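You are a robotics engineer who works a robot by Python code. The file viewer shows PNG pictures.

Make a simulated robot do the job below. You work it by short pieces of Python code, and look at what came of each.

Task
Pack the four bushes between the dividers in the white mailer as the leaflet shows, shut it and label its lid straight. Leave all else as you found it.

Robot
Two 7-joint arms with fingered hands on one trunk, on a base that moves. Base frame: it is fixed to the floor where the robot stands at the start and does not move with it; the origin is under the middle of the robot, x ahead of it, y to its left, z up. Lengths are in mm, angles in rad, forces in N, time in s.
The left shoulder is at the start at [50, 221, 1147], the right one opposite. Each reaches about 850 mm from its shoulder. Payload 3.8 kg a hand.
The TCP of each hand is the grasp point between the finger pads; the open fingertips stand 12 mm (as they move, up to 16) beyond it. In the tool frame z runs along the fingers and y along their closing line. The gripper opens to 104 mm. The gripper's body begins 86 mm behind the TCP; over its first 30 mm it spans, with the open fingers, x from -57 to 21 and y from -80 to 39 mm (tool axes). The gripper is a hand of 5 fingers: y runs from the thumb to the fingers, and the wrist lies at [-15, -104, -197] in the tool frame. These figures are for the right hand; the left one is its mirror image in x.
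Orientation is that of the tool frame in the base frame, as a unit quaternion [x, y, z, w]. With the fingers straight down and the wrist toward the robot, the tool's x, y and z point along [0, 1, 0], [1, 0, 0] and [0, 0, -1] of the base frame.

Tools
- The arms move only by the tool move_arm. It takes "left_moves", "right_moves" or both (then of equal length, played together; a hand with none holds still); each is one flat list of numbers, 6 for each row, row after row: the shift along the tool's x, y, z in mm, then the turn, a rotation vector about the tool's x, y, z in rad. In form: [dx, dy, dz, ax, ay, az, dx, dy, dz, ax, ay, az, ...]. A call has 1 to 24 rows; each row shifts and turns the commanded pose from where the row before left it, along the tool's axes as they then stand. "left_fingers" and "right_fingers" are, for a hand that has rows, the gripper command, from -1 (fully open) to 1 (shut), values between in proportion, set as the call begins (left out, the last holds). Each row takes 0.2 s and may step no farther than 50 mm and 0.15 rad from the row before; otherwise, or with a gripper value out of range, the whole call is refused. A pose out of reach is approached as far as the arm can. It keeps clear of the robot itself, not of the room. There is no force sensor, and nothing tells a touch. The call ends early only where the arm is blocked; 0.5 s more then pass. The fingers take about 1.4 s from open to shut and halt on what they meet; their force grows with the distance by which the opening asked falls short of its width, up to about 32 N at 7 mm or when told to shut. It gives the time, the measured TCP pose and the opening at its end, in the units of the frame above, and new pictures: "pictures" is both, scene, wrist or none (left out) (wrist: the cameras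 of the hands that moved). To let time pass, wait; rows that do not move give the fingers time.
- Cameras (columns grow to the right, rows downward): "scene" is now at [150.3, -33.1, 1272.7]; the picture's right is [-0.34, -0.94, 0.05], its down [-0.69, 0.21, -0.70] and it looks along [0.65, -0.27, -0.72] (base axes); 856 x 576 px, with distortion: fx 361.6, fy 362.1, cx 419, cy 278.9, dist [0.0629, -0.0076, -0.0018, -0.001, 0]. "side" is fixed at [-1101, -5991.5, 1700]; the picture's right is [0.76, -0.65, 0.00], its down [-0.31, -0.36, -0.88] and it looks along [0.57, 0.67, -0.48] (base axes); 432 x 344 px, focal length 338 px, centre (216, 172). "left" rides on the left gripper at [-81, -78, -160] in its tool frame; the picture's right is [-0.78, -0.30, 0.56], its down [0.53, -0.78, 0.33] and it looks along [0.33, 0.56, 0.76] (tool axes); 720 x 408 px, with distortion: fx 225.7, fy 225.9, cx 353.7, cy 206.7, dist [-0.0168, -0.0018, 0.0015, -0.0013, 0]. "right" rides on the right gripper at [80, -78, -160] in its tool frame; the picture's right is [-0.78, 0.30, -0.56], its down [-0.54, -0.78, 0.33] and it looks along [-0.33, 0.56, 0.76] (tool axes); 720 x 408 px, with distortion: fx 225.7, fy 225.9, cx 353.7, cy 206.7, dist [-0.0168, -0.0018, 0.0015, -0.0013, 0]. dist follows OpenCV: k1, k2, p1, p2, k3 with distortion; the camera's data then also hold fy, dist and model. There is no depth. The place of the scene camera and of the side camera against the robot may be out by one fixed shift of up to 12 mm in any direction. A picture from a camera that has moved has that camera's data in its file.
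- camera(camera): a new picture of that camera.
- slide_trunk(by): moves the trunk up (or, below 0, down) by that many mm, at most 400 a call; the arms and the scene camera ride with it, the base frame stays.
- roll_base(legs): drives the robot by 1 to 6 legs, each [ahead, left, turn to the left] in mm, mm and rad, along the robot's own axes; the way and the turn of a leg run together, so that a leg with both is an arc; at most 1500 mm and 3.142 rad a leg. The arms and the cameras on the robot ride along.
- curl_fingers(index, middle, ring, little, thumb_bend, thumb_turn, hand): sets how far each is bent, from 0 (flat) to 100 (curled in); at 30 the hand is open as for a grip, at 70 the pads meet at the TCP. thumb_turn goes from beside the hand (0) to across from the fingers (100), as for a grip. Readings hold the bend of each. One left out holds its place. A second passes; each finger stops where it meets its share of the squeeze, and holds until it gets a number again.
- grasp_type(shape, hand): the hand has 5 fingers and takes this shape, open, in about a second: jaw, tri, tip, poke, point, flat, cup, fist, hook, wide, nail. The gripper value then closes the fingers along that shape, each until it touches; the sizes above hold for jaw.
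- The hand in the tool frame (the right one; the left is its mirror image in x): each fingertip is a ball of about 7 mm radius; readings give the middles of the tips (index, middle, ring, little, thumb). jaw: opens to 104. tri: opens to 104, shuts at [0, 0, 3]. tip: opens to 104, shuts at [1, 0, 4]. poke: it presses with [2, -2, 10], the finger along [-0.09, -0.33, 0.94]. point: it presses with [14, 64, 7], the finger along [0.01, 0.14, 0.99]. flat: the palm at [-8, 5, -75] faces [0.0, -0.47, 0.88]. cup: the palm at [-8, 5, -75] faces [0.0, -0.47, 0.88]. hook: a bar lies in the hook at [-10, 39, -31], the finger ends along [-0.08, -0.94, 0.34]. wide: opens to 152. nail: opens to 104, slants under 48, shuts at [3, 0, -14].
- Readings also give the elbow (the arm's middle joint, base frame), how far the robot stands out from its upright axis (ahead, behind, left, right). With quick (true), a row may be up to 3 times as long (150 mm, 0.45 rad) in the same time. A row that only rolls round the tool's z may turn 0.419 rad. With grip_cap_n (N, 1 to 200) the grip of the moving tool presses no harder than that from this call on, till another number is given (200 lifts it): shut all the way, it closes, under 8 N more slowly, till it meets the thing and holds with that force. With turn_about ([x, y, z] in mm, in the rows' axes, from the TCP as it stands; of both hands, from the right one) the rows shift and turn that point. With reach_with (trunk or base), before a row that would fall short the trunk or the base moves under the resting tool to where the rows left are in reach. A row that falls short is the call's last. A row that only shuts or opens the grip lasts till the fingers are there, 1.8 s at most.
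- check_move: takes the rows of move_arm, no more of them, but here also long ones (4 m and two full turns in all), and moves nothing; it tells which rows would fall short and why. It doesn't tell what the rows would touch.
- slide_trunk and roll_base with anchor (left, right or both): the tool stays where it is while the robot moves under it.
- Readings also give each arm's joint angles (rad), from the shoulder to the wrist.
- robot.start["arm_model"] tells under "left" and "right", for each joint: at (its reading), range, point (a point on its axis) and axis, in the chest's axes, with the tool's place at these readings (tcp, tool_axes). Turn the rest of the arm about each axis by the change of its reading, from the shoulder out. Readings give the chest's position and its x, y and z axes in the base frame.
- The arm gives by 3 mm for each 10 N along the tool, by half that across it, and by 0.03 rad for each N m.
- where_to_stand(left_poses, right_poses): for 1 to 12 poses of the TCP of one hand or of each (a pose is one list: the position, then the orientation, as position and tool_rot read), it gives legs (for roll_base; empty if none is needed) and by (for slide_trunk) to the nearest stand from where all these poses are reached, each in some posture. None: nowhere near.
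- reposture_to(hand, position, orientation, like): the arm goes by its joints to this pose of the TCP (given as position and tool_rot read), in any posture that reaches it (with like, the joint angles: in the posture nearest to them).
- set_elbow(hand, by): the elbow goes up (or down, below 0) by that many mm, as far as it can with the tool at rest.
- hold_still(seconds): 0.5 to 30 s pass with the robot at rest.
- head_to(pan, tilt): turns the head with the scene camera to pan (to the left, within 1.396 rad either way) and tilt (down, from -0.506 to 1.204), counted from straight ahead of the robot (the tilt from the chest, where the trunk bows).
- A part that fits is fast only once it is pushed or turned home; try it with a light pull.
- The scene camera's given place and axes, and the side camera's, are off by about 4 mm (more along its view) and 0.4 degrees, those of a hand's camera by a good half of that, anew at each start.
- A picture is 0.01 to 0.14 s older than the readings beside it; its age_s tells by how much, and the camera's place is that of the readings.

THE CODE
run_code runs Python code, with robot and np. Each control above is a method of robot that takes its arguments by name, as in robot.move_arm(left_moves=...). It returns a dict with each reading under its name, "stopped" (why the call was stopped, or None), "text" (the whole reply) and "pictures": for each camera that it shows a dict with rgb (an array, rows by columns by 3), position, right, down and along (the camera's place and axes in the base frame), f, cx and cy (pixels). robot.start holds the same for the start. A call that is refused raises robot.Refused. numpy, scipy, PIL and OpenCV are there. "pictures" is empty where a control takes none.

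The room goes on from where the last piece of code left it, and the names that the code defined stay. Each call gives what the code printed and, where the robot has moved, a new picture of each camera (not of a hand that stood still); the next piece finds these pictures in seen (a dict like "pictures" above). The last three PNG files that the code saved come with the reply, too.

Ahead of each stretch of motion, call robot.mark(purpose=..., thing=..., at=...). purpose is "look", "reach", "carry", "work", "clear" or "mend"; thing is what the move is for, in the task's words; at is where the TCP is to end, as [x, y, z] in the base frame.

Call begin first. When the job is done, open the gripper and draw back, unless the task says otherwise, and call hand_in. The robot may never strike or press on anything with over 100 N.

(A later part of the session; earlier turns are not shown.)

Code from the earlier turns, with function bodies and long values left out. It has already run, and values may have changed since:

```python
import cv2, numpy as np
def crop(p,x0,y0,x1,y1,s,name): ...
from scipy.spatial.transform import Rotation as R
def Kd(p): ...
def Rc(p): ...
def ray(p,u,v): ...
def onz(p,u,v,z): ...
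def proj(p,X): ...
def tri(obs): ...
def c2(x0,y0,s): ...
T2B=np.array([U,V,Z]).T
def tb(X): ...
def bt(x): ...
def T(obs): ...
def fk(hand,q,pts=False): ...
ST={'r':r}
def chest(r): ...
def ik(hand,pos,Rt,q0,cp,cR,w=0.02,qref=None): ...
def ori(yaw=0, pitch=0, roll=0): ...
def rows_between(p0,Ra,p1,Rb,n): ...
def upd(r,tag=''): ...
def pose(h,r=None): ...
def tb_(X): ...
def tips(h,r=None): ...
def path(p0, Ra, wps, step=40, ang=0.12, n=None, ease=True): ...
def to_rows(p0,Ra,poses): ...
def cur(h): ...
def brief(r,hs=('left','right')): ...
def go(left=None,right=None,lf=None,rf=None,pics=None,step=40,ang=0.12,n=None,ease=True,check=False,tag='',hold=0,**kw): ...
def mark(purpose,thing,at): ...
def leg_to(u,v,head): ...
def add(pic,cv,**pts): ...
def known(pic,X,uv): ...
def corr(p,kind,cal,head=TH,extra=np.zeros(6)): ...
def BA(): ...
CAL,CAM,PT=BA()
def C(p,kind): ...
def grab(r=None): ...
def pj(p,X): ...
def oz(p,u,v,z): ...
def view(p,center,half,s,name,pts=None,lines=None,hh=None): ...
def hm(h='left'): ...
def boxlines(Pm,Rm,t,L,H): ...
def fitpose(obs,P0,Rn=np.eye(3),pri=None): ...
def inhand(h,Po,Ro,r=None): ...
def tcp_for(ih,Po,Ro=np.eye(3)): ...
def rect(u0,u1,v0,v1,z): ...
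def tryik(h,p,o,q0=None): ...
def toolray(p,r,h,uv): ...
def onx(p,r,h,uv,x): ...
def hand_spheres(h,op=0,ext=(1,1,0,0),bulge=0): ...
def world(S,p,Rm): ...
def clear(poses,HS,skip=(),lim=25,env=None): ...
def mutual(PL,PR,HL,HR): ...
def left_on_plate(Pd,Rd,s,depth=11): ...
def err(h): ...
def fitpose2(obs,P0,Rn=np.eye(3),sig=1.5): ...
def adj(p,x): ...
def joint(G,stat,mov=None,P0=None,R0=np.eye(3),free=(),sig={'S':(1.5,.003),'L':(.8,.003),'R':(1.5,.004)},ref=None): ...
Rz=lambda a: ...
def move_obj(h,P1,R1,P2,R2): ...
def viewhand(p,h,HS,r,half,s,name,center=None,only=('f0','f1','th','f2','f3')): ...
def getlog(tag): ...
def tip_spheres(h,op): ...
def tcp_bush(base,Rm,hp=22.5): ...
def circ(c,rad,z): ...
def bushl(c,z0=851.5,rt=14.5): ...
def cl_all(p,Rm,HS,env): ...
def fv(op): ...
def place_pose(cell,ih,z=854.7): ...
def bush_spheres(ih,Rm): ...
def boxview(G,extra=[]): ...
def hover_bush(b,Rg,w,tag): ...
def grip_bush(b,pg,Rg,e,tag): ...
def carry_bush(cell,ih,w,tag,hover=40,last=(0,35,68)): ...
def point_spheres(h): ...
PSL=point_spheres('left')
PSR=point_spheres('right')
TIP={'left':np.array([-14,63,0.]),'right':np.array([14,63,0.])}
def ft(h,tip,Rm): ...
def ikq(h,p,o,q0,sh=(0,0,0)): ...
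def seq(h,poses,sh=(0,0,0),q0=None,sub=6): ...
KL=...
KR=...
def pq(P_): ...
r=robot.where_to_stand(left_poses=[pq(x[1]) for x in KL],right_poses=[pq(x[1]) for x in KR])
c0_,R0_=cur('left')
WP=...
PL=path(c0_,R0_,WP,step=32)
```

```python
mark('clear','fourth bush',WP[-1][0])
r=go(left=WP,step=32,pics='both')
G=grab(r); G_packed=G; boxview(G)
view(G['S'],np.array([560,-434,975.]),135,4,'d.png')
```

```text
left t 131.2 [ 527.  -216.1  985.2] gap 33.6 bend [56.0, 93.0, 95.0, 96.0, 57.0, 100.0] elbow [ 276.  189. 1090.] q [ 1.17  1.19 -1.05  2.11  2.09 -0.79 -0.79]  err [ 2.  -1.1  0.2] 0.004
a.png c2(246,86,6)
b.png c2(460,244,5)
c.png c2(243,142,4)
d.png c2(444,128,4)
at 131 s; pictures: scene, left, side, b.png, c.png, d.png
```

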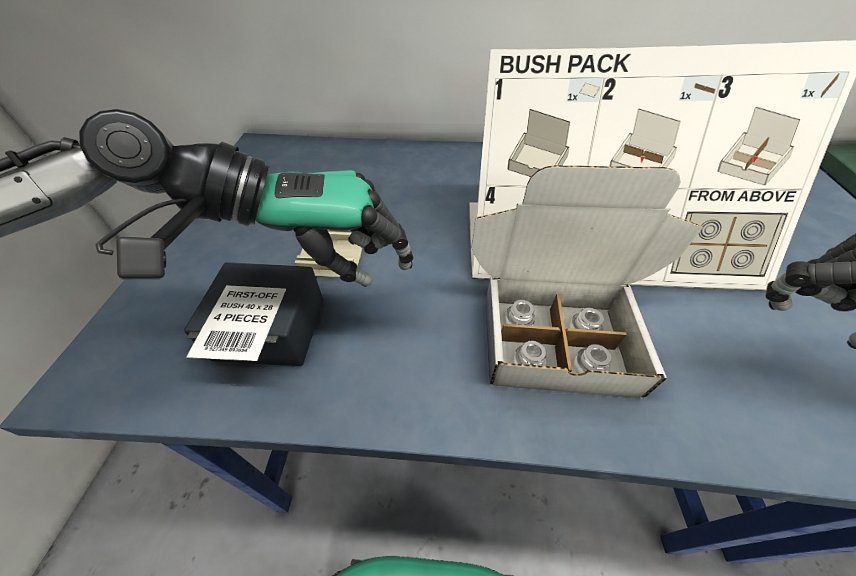

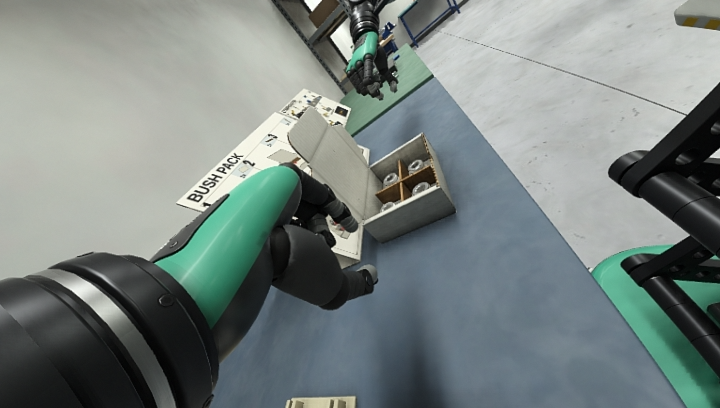

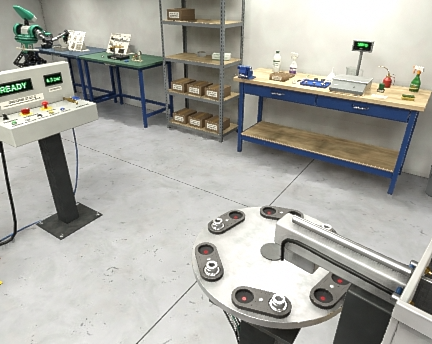

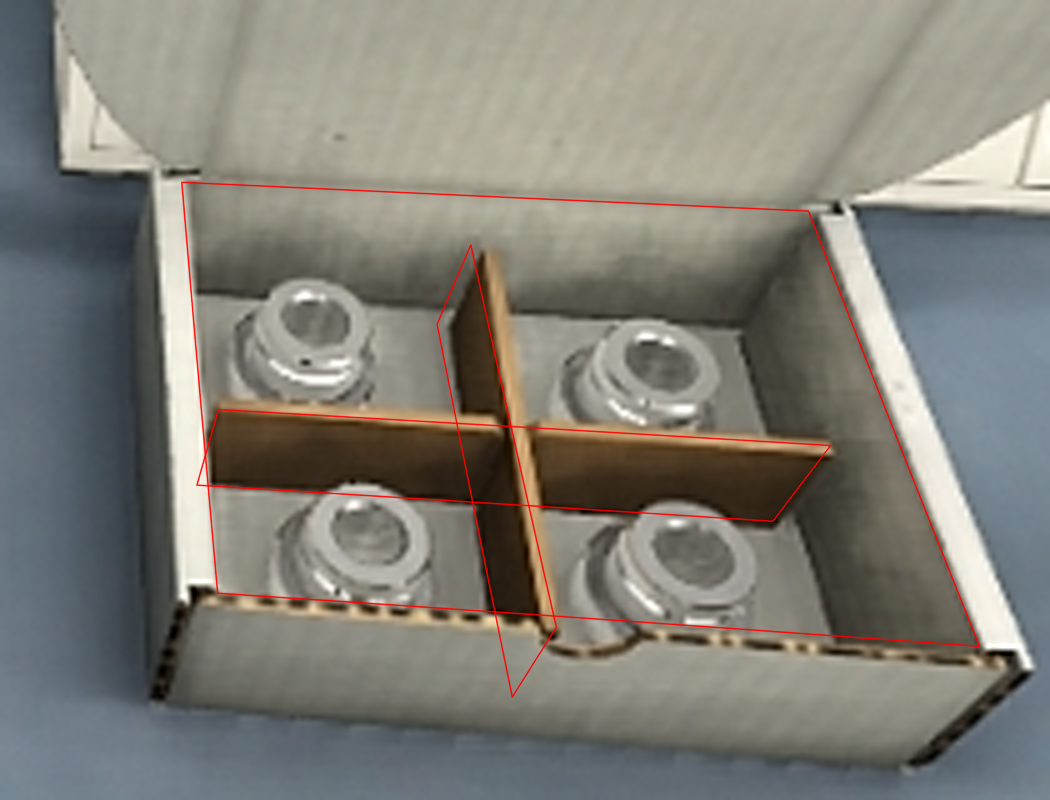

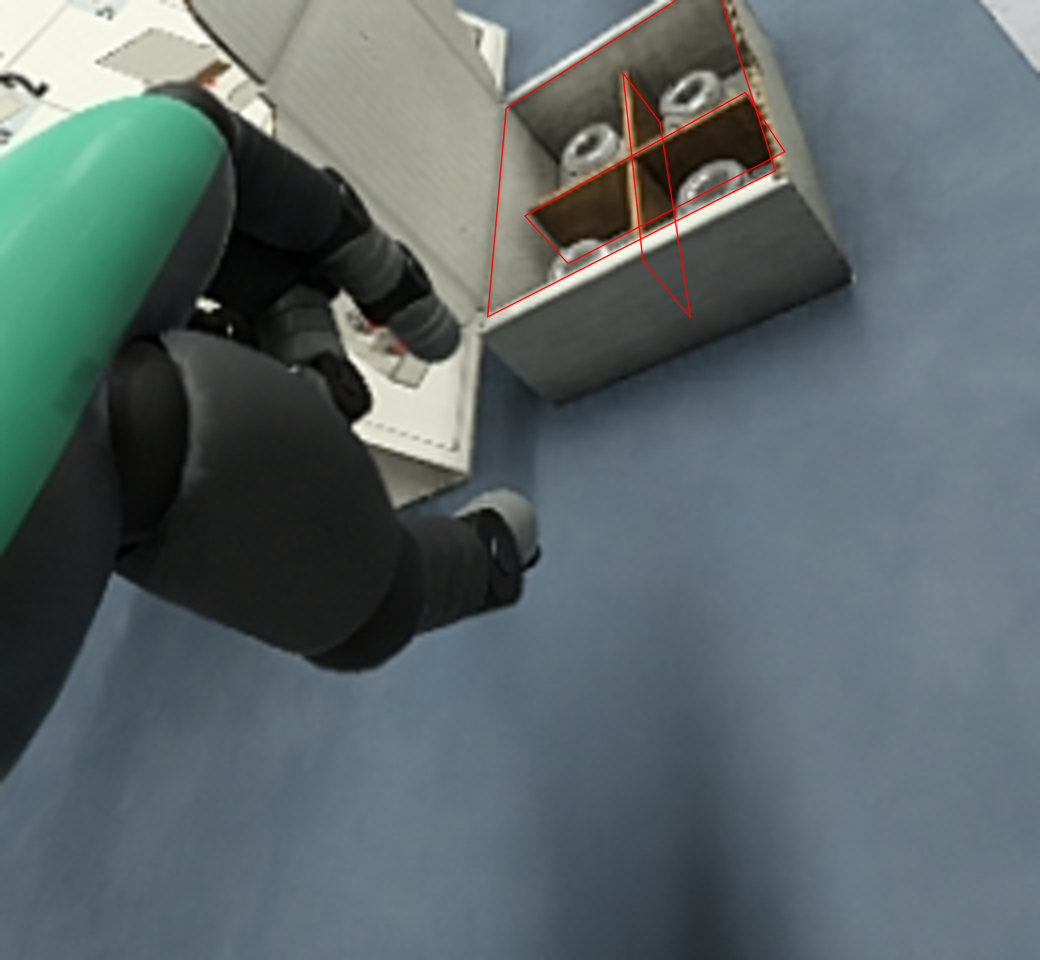

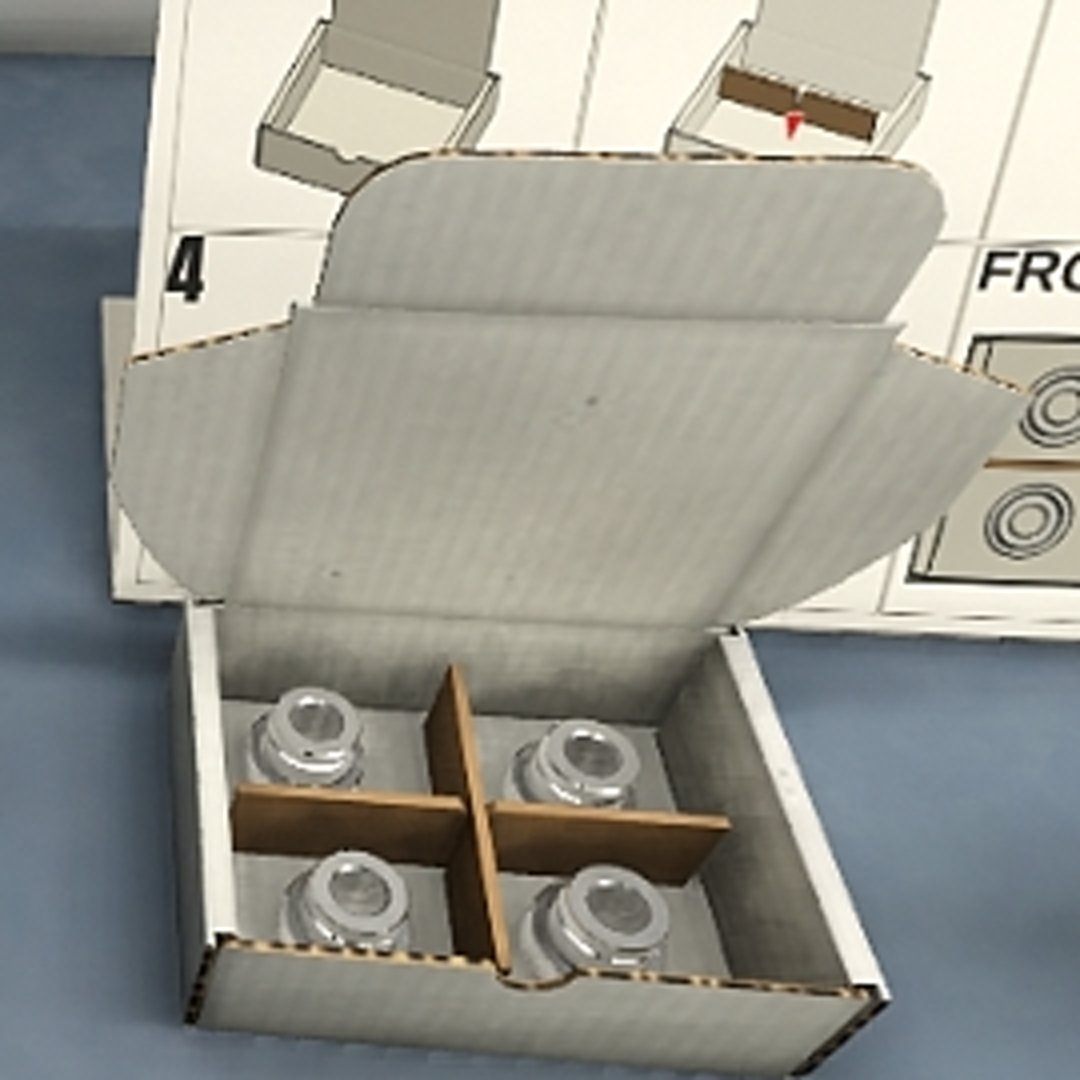

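```python
print(PT)
def oplane(cam,u,v,p0,n):
    a=oz(cam,u,v,900.);b=oz(cam,u,v,1000.);a=np.array(a)[:3];b=np.array(b)[:3];d=b-a
    return a+d*((np.array(p0)-a)@np.array(n))/(d@np.array(n))
cv_=c2(444,128,4)
for nm_,pts in dict(Lflap=[(293,322),(130,362),(112,470),(125,520),(160,572),(192,600),(228,603)],Rflap=[(895,343),(1020,390),(945,500),(880,555),(810,600),(748,622),(712,627)],tuck=[(296,307),(315,305),(335,215),(430,153),(885,157),(945,210),(885,322),(905,324)]).items():
    print(nm_,[tuple(oplane(G['S'],*cv_(*p),(590.3,0,0),(1,0,0))[1:].round(1)) for p in pts])
cv_=c2(460,244,5)
for nm_,p,z in [('BL',(312,320),882.5),('BR',(657,360),882.5),('FL',(367,530),882.5),('FR',(688,548),882.5),('longL',(220,410),890.5),('longR',(830,449),890.5),('shortFar',(487,253),890.5),('shortNear',(551,628),890.5)]:
    print(nm_,oz(G['S'],*cv_(*p),z))
boxview(G)
view(G['R'],np.array([528,-434,895.]),80,6,'b.png')
view(G['L'],np.array([528,-434,895.]),55,9,'c.png')
```

```text
{'dot1': array([ 590.68, -444.09, 1001.37]), 'dot2': array([ 591.7 , -442.12,  924.87]), 'FLb': array([ 465.27, -345.42,  852.22]), 'FRt': array([ 462.92, -521.78,  906.05]), 'lidTR': array([ 591.08, -512.06, 1030.08]), 'flapL': array([ 593.47, -313.45, 1008.02]), 'leafTR': array([ 789.59, -747.8 , 1116.16]), 'leafBR': array([ 640.09, -748.82,  854.75]), 'cross': array([ 669.99, -671.39,  911.33]), 'inBR': array([ 589.47, -513.5 ,  858.27]), 'leafBL': array([ 638.66, -328.65,  854.7 ]), 'labFR': array([441.09, -86.17, 925.1 ]), 'labFL': array([440.61, -10.21, 925.82]), 'labBR': array([541.04, -85.64, 926.86]), 'b1': array([756.92, 138.7 , 879.96]), 'b3': array([530.61, 109.27, 878.68]), 'flapR': array([ 592.47, -554.91, 1007.08]), 'inBL': array([ 588.81, -354.82,  859.62]), 'foot': array([ 829.96, -326.45,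  853.87]), 'b4': array([ 834.42, -180.35,  879.02]), 'dTR': array([ 717.22, -169.45,  892.37]), 'rackFR': array([ 627.1 , -144.73,  854.77]), 'b2': array([781.92,  23.68, 879.98]), 'dTL': array([717.14, -21.92, 893.26]), 'sTL': array([646.92, -38.69, 892.8 ]), 'sTR': array([ 647.13, -151.62,  891.88]), 'labBL': array([541.06,  -9.48, 927.3 ]), 'dBL': array([716.14, -22.32, 856.14]), 'dBR': array([ 715.82, -169.33,  854.76]), 'rackFL': array([627.47, -46.4 , 854.74]), 'FRb': array([ 463.99, -521.13,  852.23]), 'lidTL': array([ 591.7 , -356.42, 1030.74]), 'FLt': array([ 464.64, -343.4 ,  904.67]), 'BLt': array([ 592.06, -344.25,  905.47]), 'BRt': array([ 595.44, -523.79,  904.4 ]), 'notchL': array([ 465.63, -421.72,  905.15]), 'notchR': array([ 464.53, -443.79,  905.56]), 'tuckL': array([ 592.7 , -362.48, 1030.79]), 'tblBL': array([1063.77,  200.68,  850.5 ]), 'iFL': array([ 468.64, -351.78,  905.12]), 'iFR': array([ 467.1 , -514.79,  904.13]), 'iBR': array([ 589.31, -513.54,  905.66]), 'lTL': array([ 531.22, -359.89,  889.49]), 'lTR': array([ 530.28, -507.66,  889.88]), 'lBR': array([ 527.59, -507.06,  854.05]), 'lBL': array([ 528.61, -360.53,  854.46]), 'lSL': array([ 530.53, -429.01,  889.97])}
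Lflap [(np.float64(-358.2), np.float64(1025.5)), (np.float64(-315.4), np.float64(1009.8)), (np.float64(-314.5), np.float64(967.6)), (np.float64(-320.7), np.float64(946.1)), (np.float64(-334.6), np.float64(922.5)), (np.float64(-346.8), np.float64(909.4)), (np.float64(-358.9), np.float64(908.7))]
Rflap [(np.float64(-513.6), np.float64(1023.4)), (np.float64(-551.5), np.float64(1008.7)), (np.float64(-553.7), np.float64(967.6)), (np.float64(-547.4), np.float64(944.0)), (np.float64(-537.0), np.float64(922.6)), (np.float64(-523.4), np.float64(911.0)), (np.float64(-513.8), np.float64(907.7))]
tuck [(np.float64(-358.0), np.float64(1030.6)), (np.float64(-362.9), np.float64(1031.3)), (np.float64(-362.0), np.float64(1059.5)), (np.float64(-381.1), np.float64(1077.3)), (np.float64(-485.1), np.float64(1077.5)), (np.float64(-505.3), np.float64(1063.5)), (np.float64(-507.9), np.float64(1030.1)), (np.float64(-513.0), np.float64(1029.5))]
BL [ 563.  -389.2  882.5]
BR [ 555.9 -476.3  882.5]
FL [ 499.5 -395.2  882.5]
FR [ 500.3 -470.4  882.5]
longL [ 526.8 -360.8  890.5]
longR [ 525.8 -506.9  890.5]
shortFar [ 582.7 -435.9  890.5]
shortNear [ 472.1 -430.9  890.5]
a.png c2(246,86,6)
b.png c2(460,244,5)
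c.png c2(243,142,4)
b.png c2(245,87,6)
c.png c2(344,123,9)
at 131 s; pictures: a.png, b.png, c.png
```

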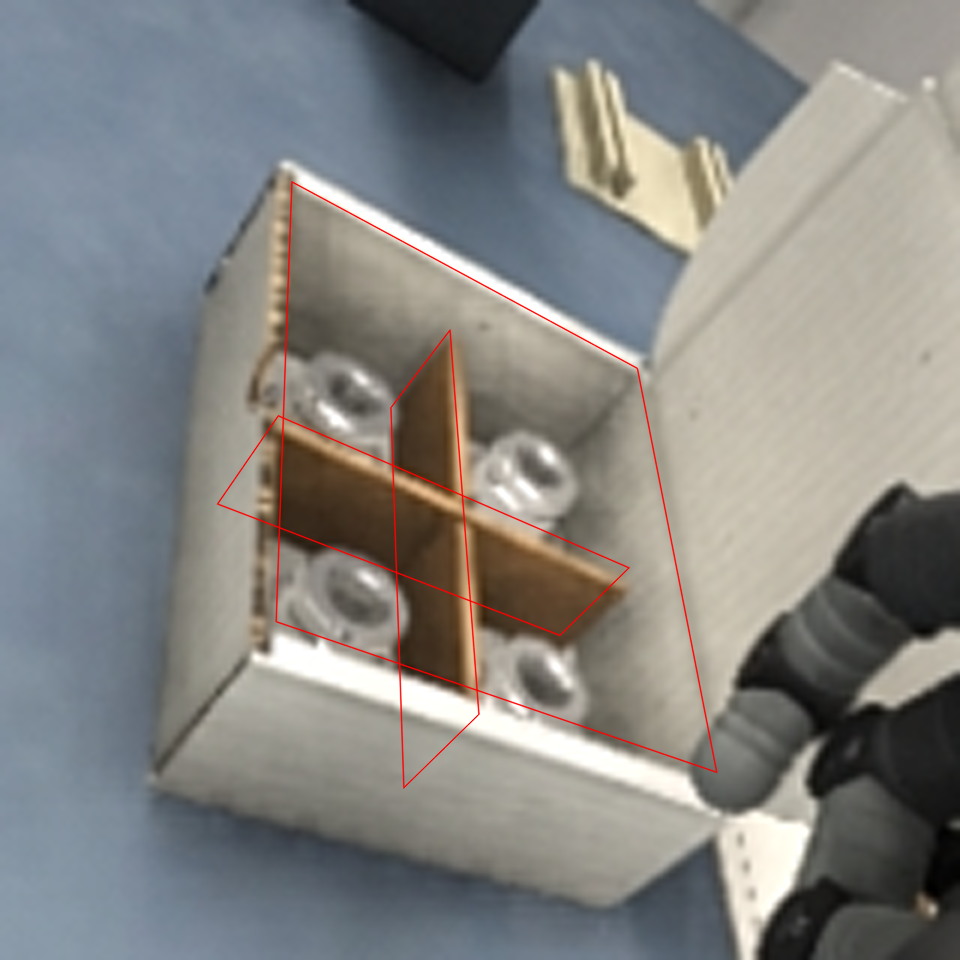

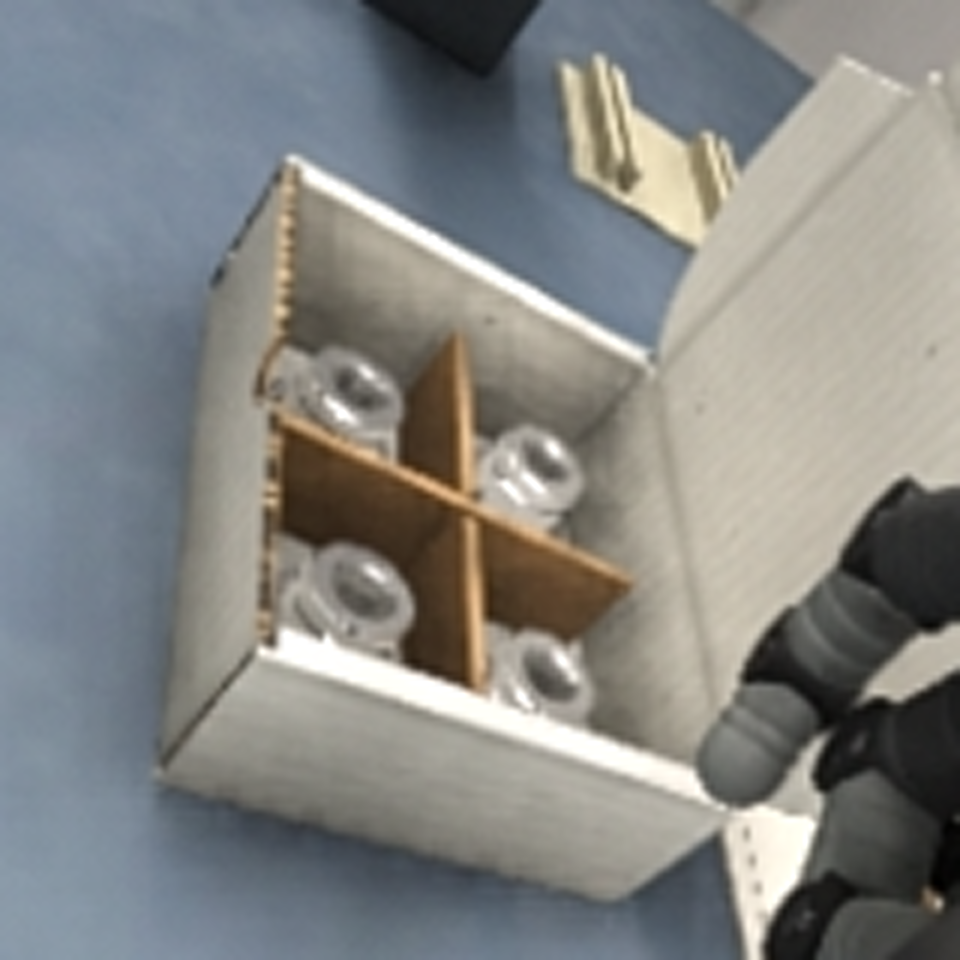

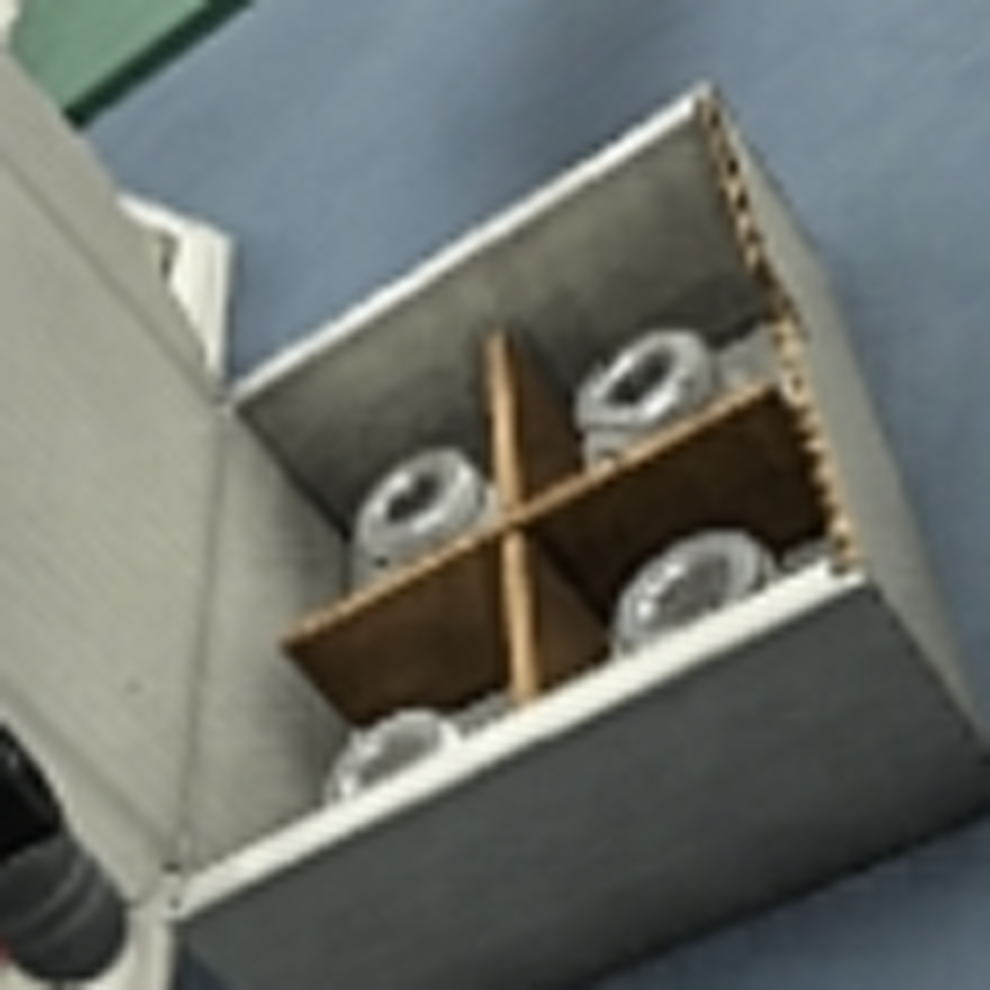

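```python
mark('reach','mailer lid',(583,-397,990))
r=robot.roll_base(legs=[[-110,-40,0]]); upd(r); CMD={'left':None,'right':None}
print(r['stopped'], r['robot x, y, heading'])
r=robot.grasp_type(shape='point',hand='left'); upd(r)
r=robot.grasp_type(shape='point',hand='right'); upd(r)
hm('left');hm('right'); print(pose('left')[0],pose('right')[0]); print(r['text'])
G=grab(); 
view(G['S'],np.array([560,-434,965.]),110,5,'a.png',pts=[PT[k] for k in ('dot1','FLb','FRt','lidTR','lidTL','flapL','flapR','FRb','FLt','notchL','notchR','leafBL')])
viewhand(G['S'],'left',PSL,ST['r'],110,4,'b.png',only=('f0','tip','th','f1','f2','f3'))
viewhand(G['R'],'right',PSR,ST['r'],130,4,'c.png',only=('f0','tip','th','f1','f2','f3'))
```

```text
None [86.8, -318.9, 0.28]
point [29.0, 100.0, 100.0, 100.0, 99.0, 87.0] [[-13.5, 62.4, 0.4], [9.9, -7.1, -57.2], [24.8, -10.2, -62.6], [37.1, -10.0, -67.2], [-18.2, 30.4, -27.0]] 96.2
point [27.0, 96.0, 96.0, 95.0, 99.0, 60.0] [[13.9, 65.7, -0.5], [-9.7, -8.0, -52.3], [-25.1, -9.9, -56.3], [-37.2, -11.1, -60.0], [19.3, 33.6, -25.6]] 0.0
[ 417.46 -256.19  985.6 ] [ 381.   -663.42  976.  ]
t: 136.3
left_position: [471.9, -131.2, 985.6]
left_tool_rot: [0.952, 0.219, 0.049, 0.21]
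left_finger_gap: 96.2
left_shape: point
left_bend: [29.0, 100.0, 100.0, 100.0, 99.0, 87.0]
left_fingertips: [[-13.5, 62.4, 0.4], [9.9, -7.1, -57.2], [24.8, -10.2, -62.6], [37.1, -10.0, -67.2], [-18.2, 30.4, -27.0]]
left_joint angles: [1.168, 1.189, -1.051, 2.115, 2.091, -0.787, -0.792]
left_elbow: [117.8, 191.9, 1090.8]
right_position: [549.1, -532.7, 976.0]
right_tool_rot: [0.036, 0.991, 0.131, 0.006]
right_finger_gap: 0.0
right_shape: point
right_bend: [27.0, 96.0, 96.0, 95.0, 99.0, 60.0]
right_fingertips: [[13.9, 65.7, -0.5], [-9.7, -8.0, -52.3], [-25.1, -9.9, -56.3], [-37.2, -11.1, -60.0], [19.3, 33.6, -25.6]]
right_joint angles: [-0.33, 1.185, 0.679, 1.97, 2.093, -1.381, -1.031]
right_elbow: [256.4, -791.0, 1058.0]
trunk travel left (down, up): [-226.0, 231.0]
robot x, y, heading: [86.9, -318.8, 0.28]
stands out: [480.0, 377.0, 556.0, 563.0]
chest position: [97.4, -316.3, 1153.7]
chest axes: [[0.9516, 0.2734, -0.1403], [-0.2762, 0.9611, 0.0001], [0.1349, 0.0387, 0.9901]]
head pan, tilt: [0.08, 0.719]
a.png c2(420,99,5)
b.png 255 136 4
c.png 251 109 4
at 136 s; pictures: scene, right, left, side, a.png, b.png, c.png
```

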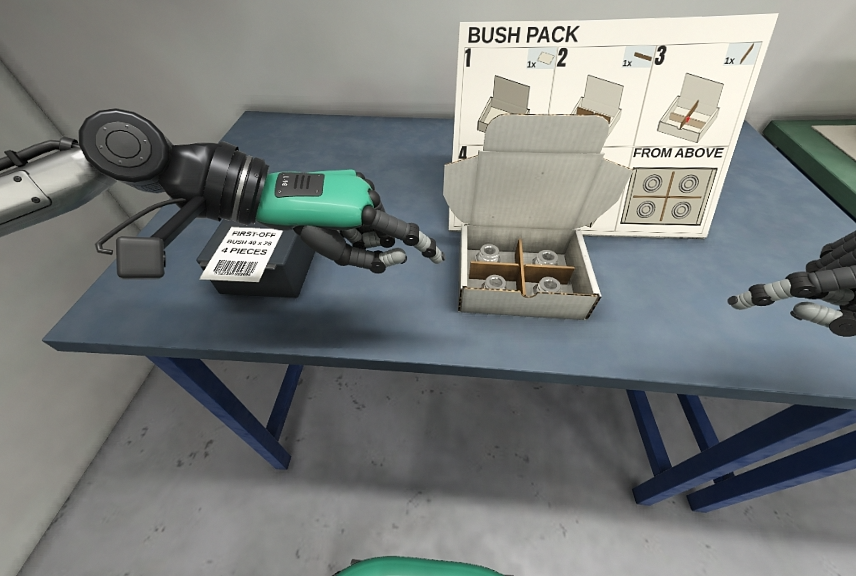

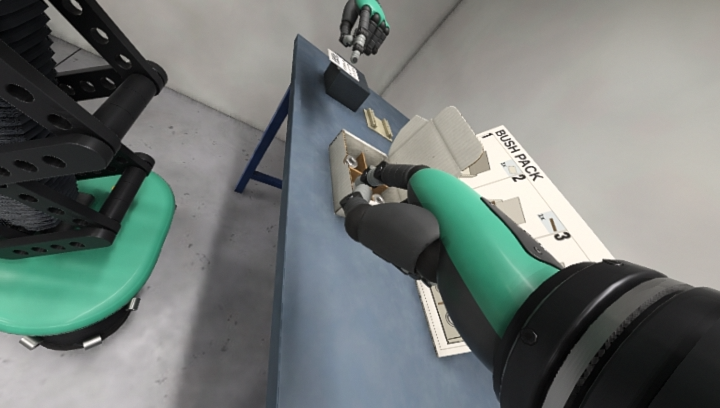

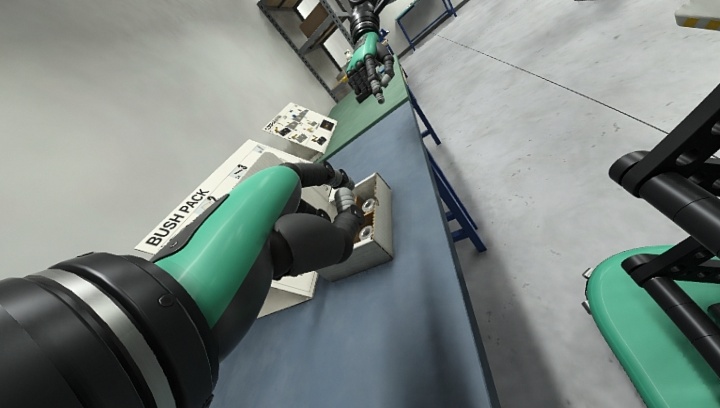

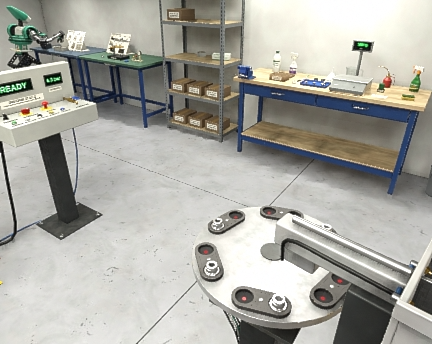

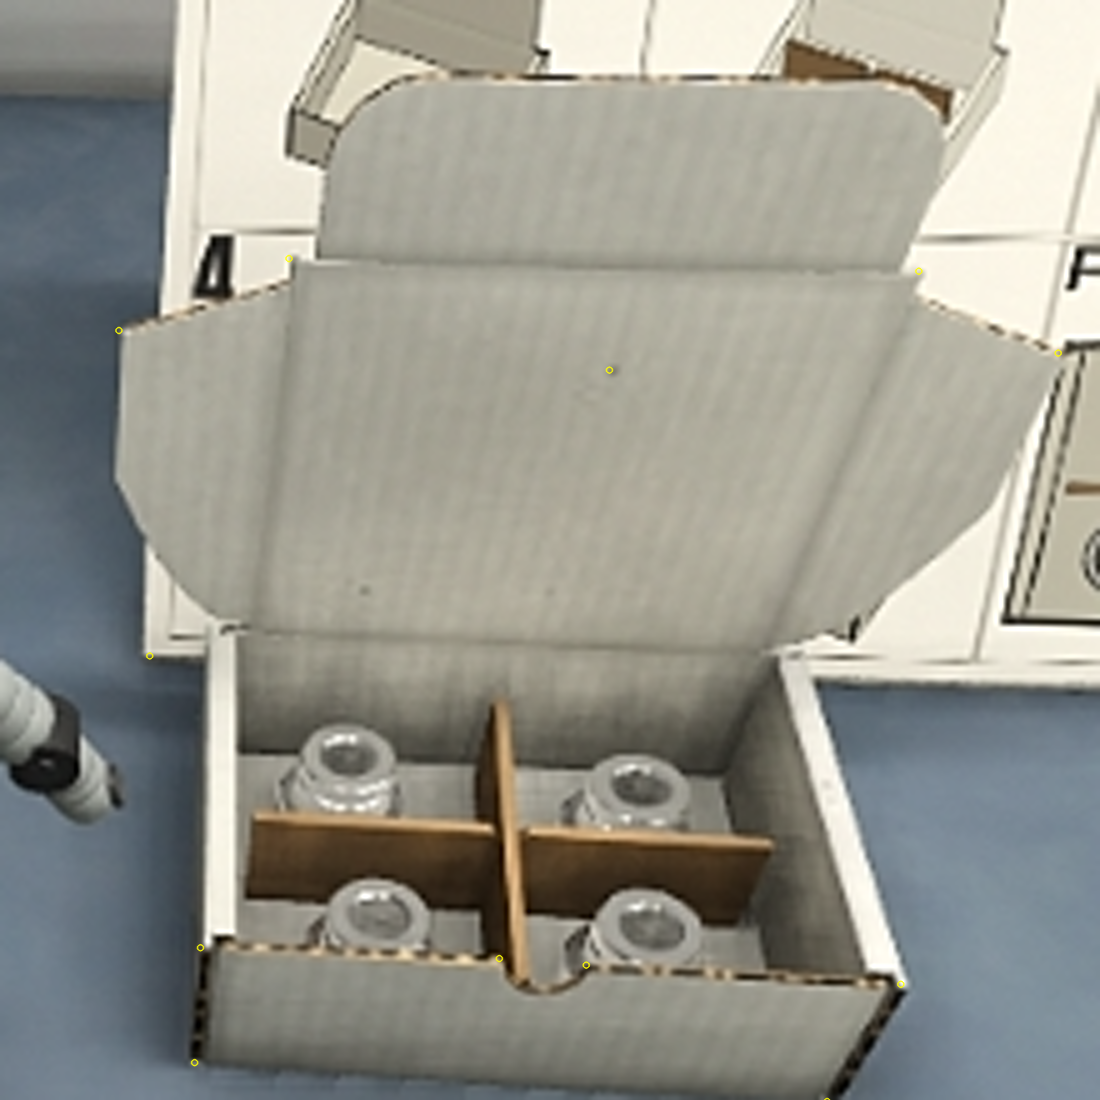

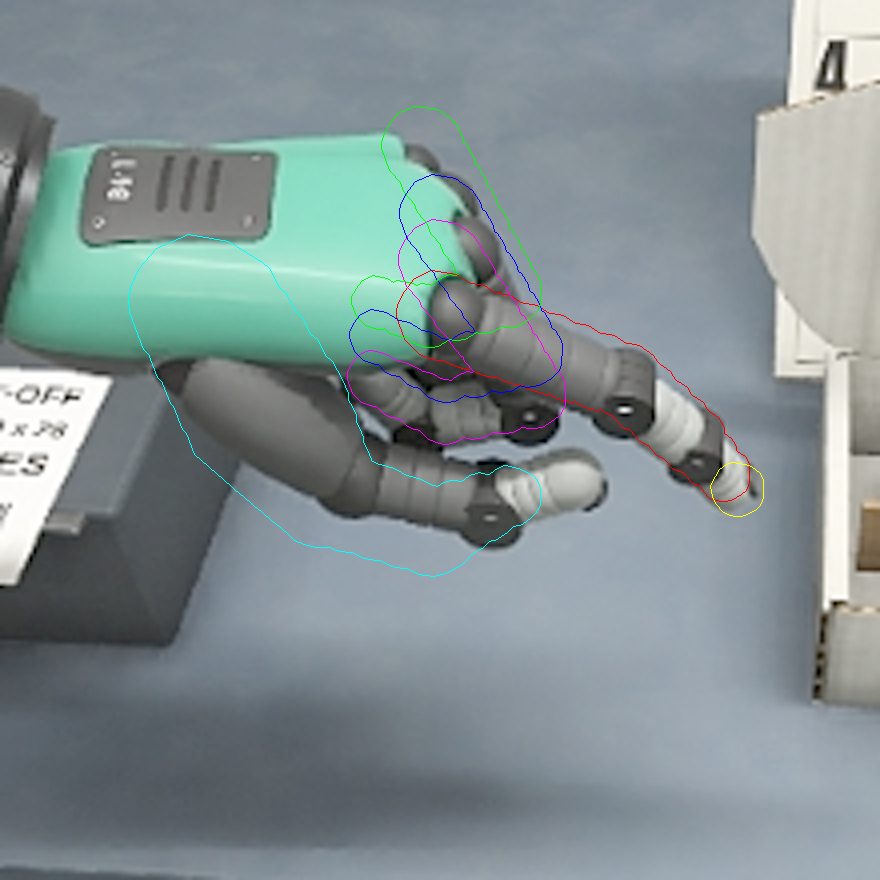

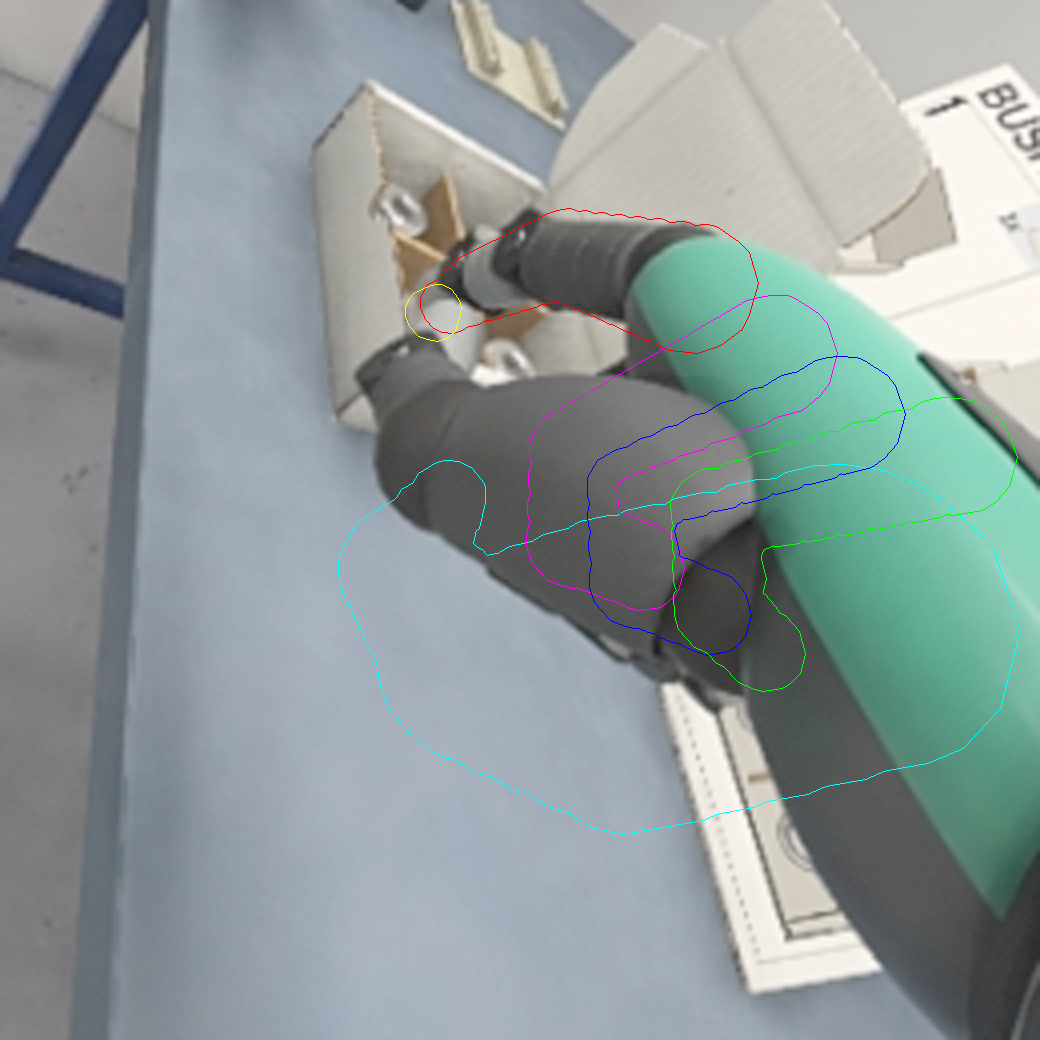

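```python
def point_spheres(h):
    S=[];nm=[]
    def cap(a,b,ra,rb,n_,k=None):
        a=np.array(a,float);b=np.array(b,float);k=k or max(2,int(np.linalg.norm(b-a)/6)+1)
        for s in np.linspace(0,1,k): S.append(np.r_[a+(b-a)*s,ra+(rb-ra)*s]);nm.append(n_)
    ty=63 if h=='left' else 65
    cap((-10,28,-82),(-13,ty-11,-47),10,9,'f0');cap((-13,ty-11,-47),(-14,ty-3,-22),9,8,'f0');cap((-14,ty-3,-22),(-14,ty-1,-7),8,7,'f0');cap((-14,ty,0),(-14,ty,0.1),7,7,'tip',1)
    for i,(x,xm) in list(enumerate([(-8,-10),(10,9),(26,27),(40,45)]))[1:]:
        m=(xm,26,-82-(8 if i==3 else 0));pip=(x,24,-36-(10 if i==3 else 0));dip=(x,2,-42-(8 if i==3 else 0));tp=(x,-7,-60)
        cap(m,pip,10,9,'f%d'%i);cap(pip,dip,9,8.5,'f%d'%i);cap(dip,tp,8,7,'f%d'%i)
    cap((0,-28,-105),(-8,-24,-75),19,19,'th');cap((-8,-24,-75),(-12,-15,-52),19,13,'th');cap((-12,-15,-52),(-17,8,-27),12,10,'th');cap((-17,8,-27),(-19,32,-26),9,7.5,'th')
    for x in (-6,10,26,42): cap((x,22,-86),(x*0.6+7,-42,-135),15,22,'palm',8)
    cap((15,-55,-148),(15,-104,-197),42,46,'wrist',5);cap((15,-104,-197),(15,-104,-198),62,62,'wrist',2)
    cap((-15,-78,-172),(-85,-88,-174),13,13,'cam',6);cap((-86,-87,-172),(-86,-87,-173),32,32,'cam',2)
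    S=np.array(S)
    if h=='right':S[:,0]*=-1
    return S,nm
PSL=point_spheres('left');PSR=point_spheres('right')
TIP={'left':np.array([-13.8,63,0.2]),'right':np.array([14,65,-0.3])}
def tipnow(h): return tips(h)[0]
def arcS(side,th,d=32,z=993,off=8.5):
    sg=1 if side=='L' else -1; cv=-357.3 if side=='L' else -511.5; t=np.radians(th)
    return np.array([591.7-d*np.sin(t)+off*np.cos(t),cv+sg*(d*np.cos(t)+off*np.sin(t)),z])
oL=ori(-82,25);oRb=ori(18,45)
WL=[ft('left',(520,-290,1002),oL),ft('left',(592,-293,996),oL),ft('left',(605,-305,994),oL),ft('left',(604,-325,993),oL)]
WR=[ft('right',(490,-480,1000),ori(38,35)),ft('right',(560,-402,993),oRb),ft('right',(580.5,-397,992),oRb)]
PL=path(*cur('left'),WL,step=30);PR=path(*cur('right'),WR,step=35)
N=max(len(PL),len(PR));PL=path(*cur('left'),WL,step=30,n=N);PR=path(*cur('right'),WR,step=35,n=N)
print(N)
for k in range(N): print(k,(PL[k][0]+PL[k][1]@TIP['left']).round(),clear([PL[k]],PSL,lim=15),(PR[k][0]+PR[k][1]@TIP['right']).round(),clear([PR[k]],PSR,lim=15))
print(mutual(PL,PR,PSL,PSR))
go(left=WL,right=WR,n=N,check=True)
```

```text
11
0 [ 426. -310. 1011.] {} [ 399. -587.  995.] {}
1 [ 447. -303. 1009.] {} [ 415. -567.  996.] {}
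2 [ 468. -297. 1007.] {} [ 432. -546.  998.] {}
3 [ 489. -293. 1005.] {} [ 449. -526.  999.] {}
4 [ 510. -290. 1003.] {} [ 467. -506. 1000.] {}
5 [ 532. -290. 1001.] {} [ 485. -485. 1000.] {}
6 [ 555. -291.  999.] {} [ 503. -462.  999.] {}
7 [ 578. -292.  997.] {} [ 521. -435.  996.] {}
8 [ 597. -295.  995.] {'flaps': (11.1, 'tip', 0)} [ 541. -412.  994.] {}
9 [ 605. -314.  993.] {'flaps': (3.5, 'f0', 0)} [ 566. -400.  993.] {}
10 [ 604. -325.  993.] {'flaps': (0.1, 'f0', 0)} [ 580. -397.  992.] {'lid': (2.8, 'tip', 0), 'flaps': (2.3, 'tip', 0)}
(61.6, 'tip', 'tip', 10)
11 rows; every row is in reach
left fingertips at the last pose, as now bent (base frame): [[670.0, -145.0, 994.0], [656.0, -56.0, 1016.0], [668.0, -45.0, 1020.0], [678.0, -38.0, 1024.0], [650.0, -110.0, 1005.0]]
right fingertips at the last pose, as now bent (base frame): [[666.0, -221.0, 992.0], [607.0, -290.0, 977.0], [611.0, -306.0, 978.0], [616.0, -318.0, 981.0], [631.0, -239.0, 988.0]]
at 136 s; pictures: scene, side
```

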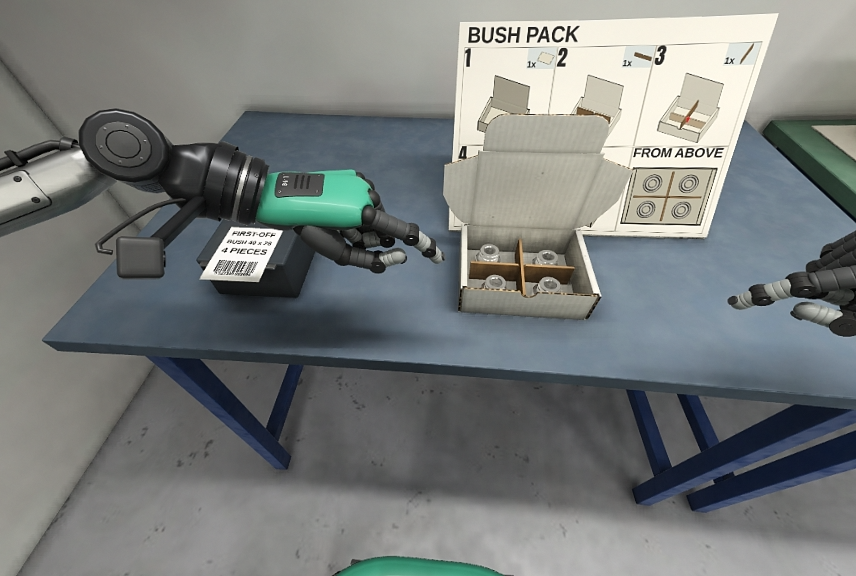

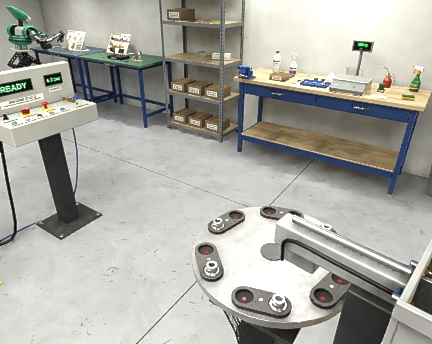

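```python
mark('reach','left side flap of the lid',WL[-1][0])
r=go(left=WL,right=WR,n=12,pics='both')
print(tipnow('left'),tipnow('right'))
G=grab(r)
view(G['S'],np.array([570,-400,975.]),110,5,'a.png',pts=[PT[k] for k in ('dot1','FLb','FRt','lidTR','lidTL','flapL','flapR','FRb','FLt','notchL','notchR')]+[tipnow('left'),tipnow('right')])
view(G['L'],np.array([590,-360,990.]),90,5,'b.png',pts=[PT[k] for k in ('lidTL','flapL','FLt')]+[tipnow('left'),tipnow('right')])
view(G['R'],np.array([590,-360,990.]),90,5,'c.png',pts=[PT[k] for k in ('lidTL','flapL','FLt')]+[tipnow('left'),tipnow('right')])
```

```text
left t 139.2 [ 610.2 -265.9  966.2] gap 96.2 bend [29.0, 100.0, 100.0, 100.0, 99.0, 87.0] elbow [ 292.   27. 1070.] q [ 1.34  0.58 -1.05  1.13  2.1  -1.14 -1.15]  err [ 0.5  0.5 -0.4] 0.002
right t 139.2 [ 539.9 -423.2  945. ] gap 0.0 bend [28.0, 100.0, 100.0, 100.0, 99.0, 87.0] elbow [  78. -644.  872.] q [ 0.16  0.35 -0.31  2.22  0.07 -0.69  0.28]  err [-1.5  1.3 -0.8] 0.006
[ 604.75 -323.94  992.24] [ 576.83 -395.65  989.45]
a.png c2(395,89,5)
b.png c2(275,72,5)
c.png c2(242,75,5)
at 139 s; pictures: scene, right, left, side, a.png, b.png, c.png
```

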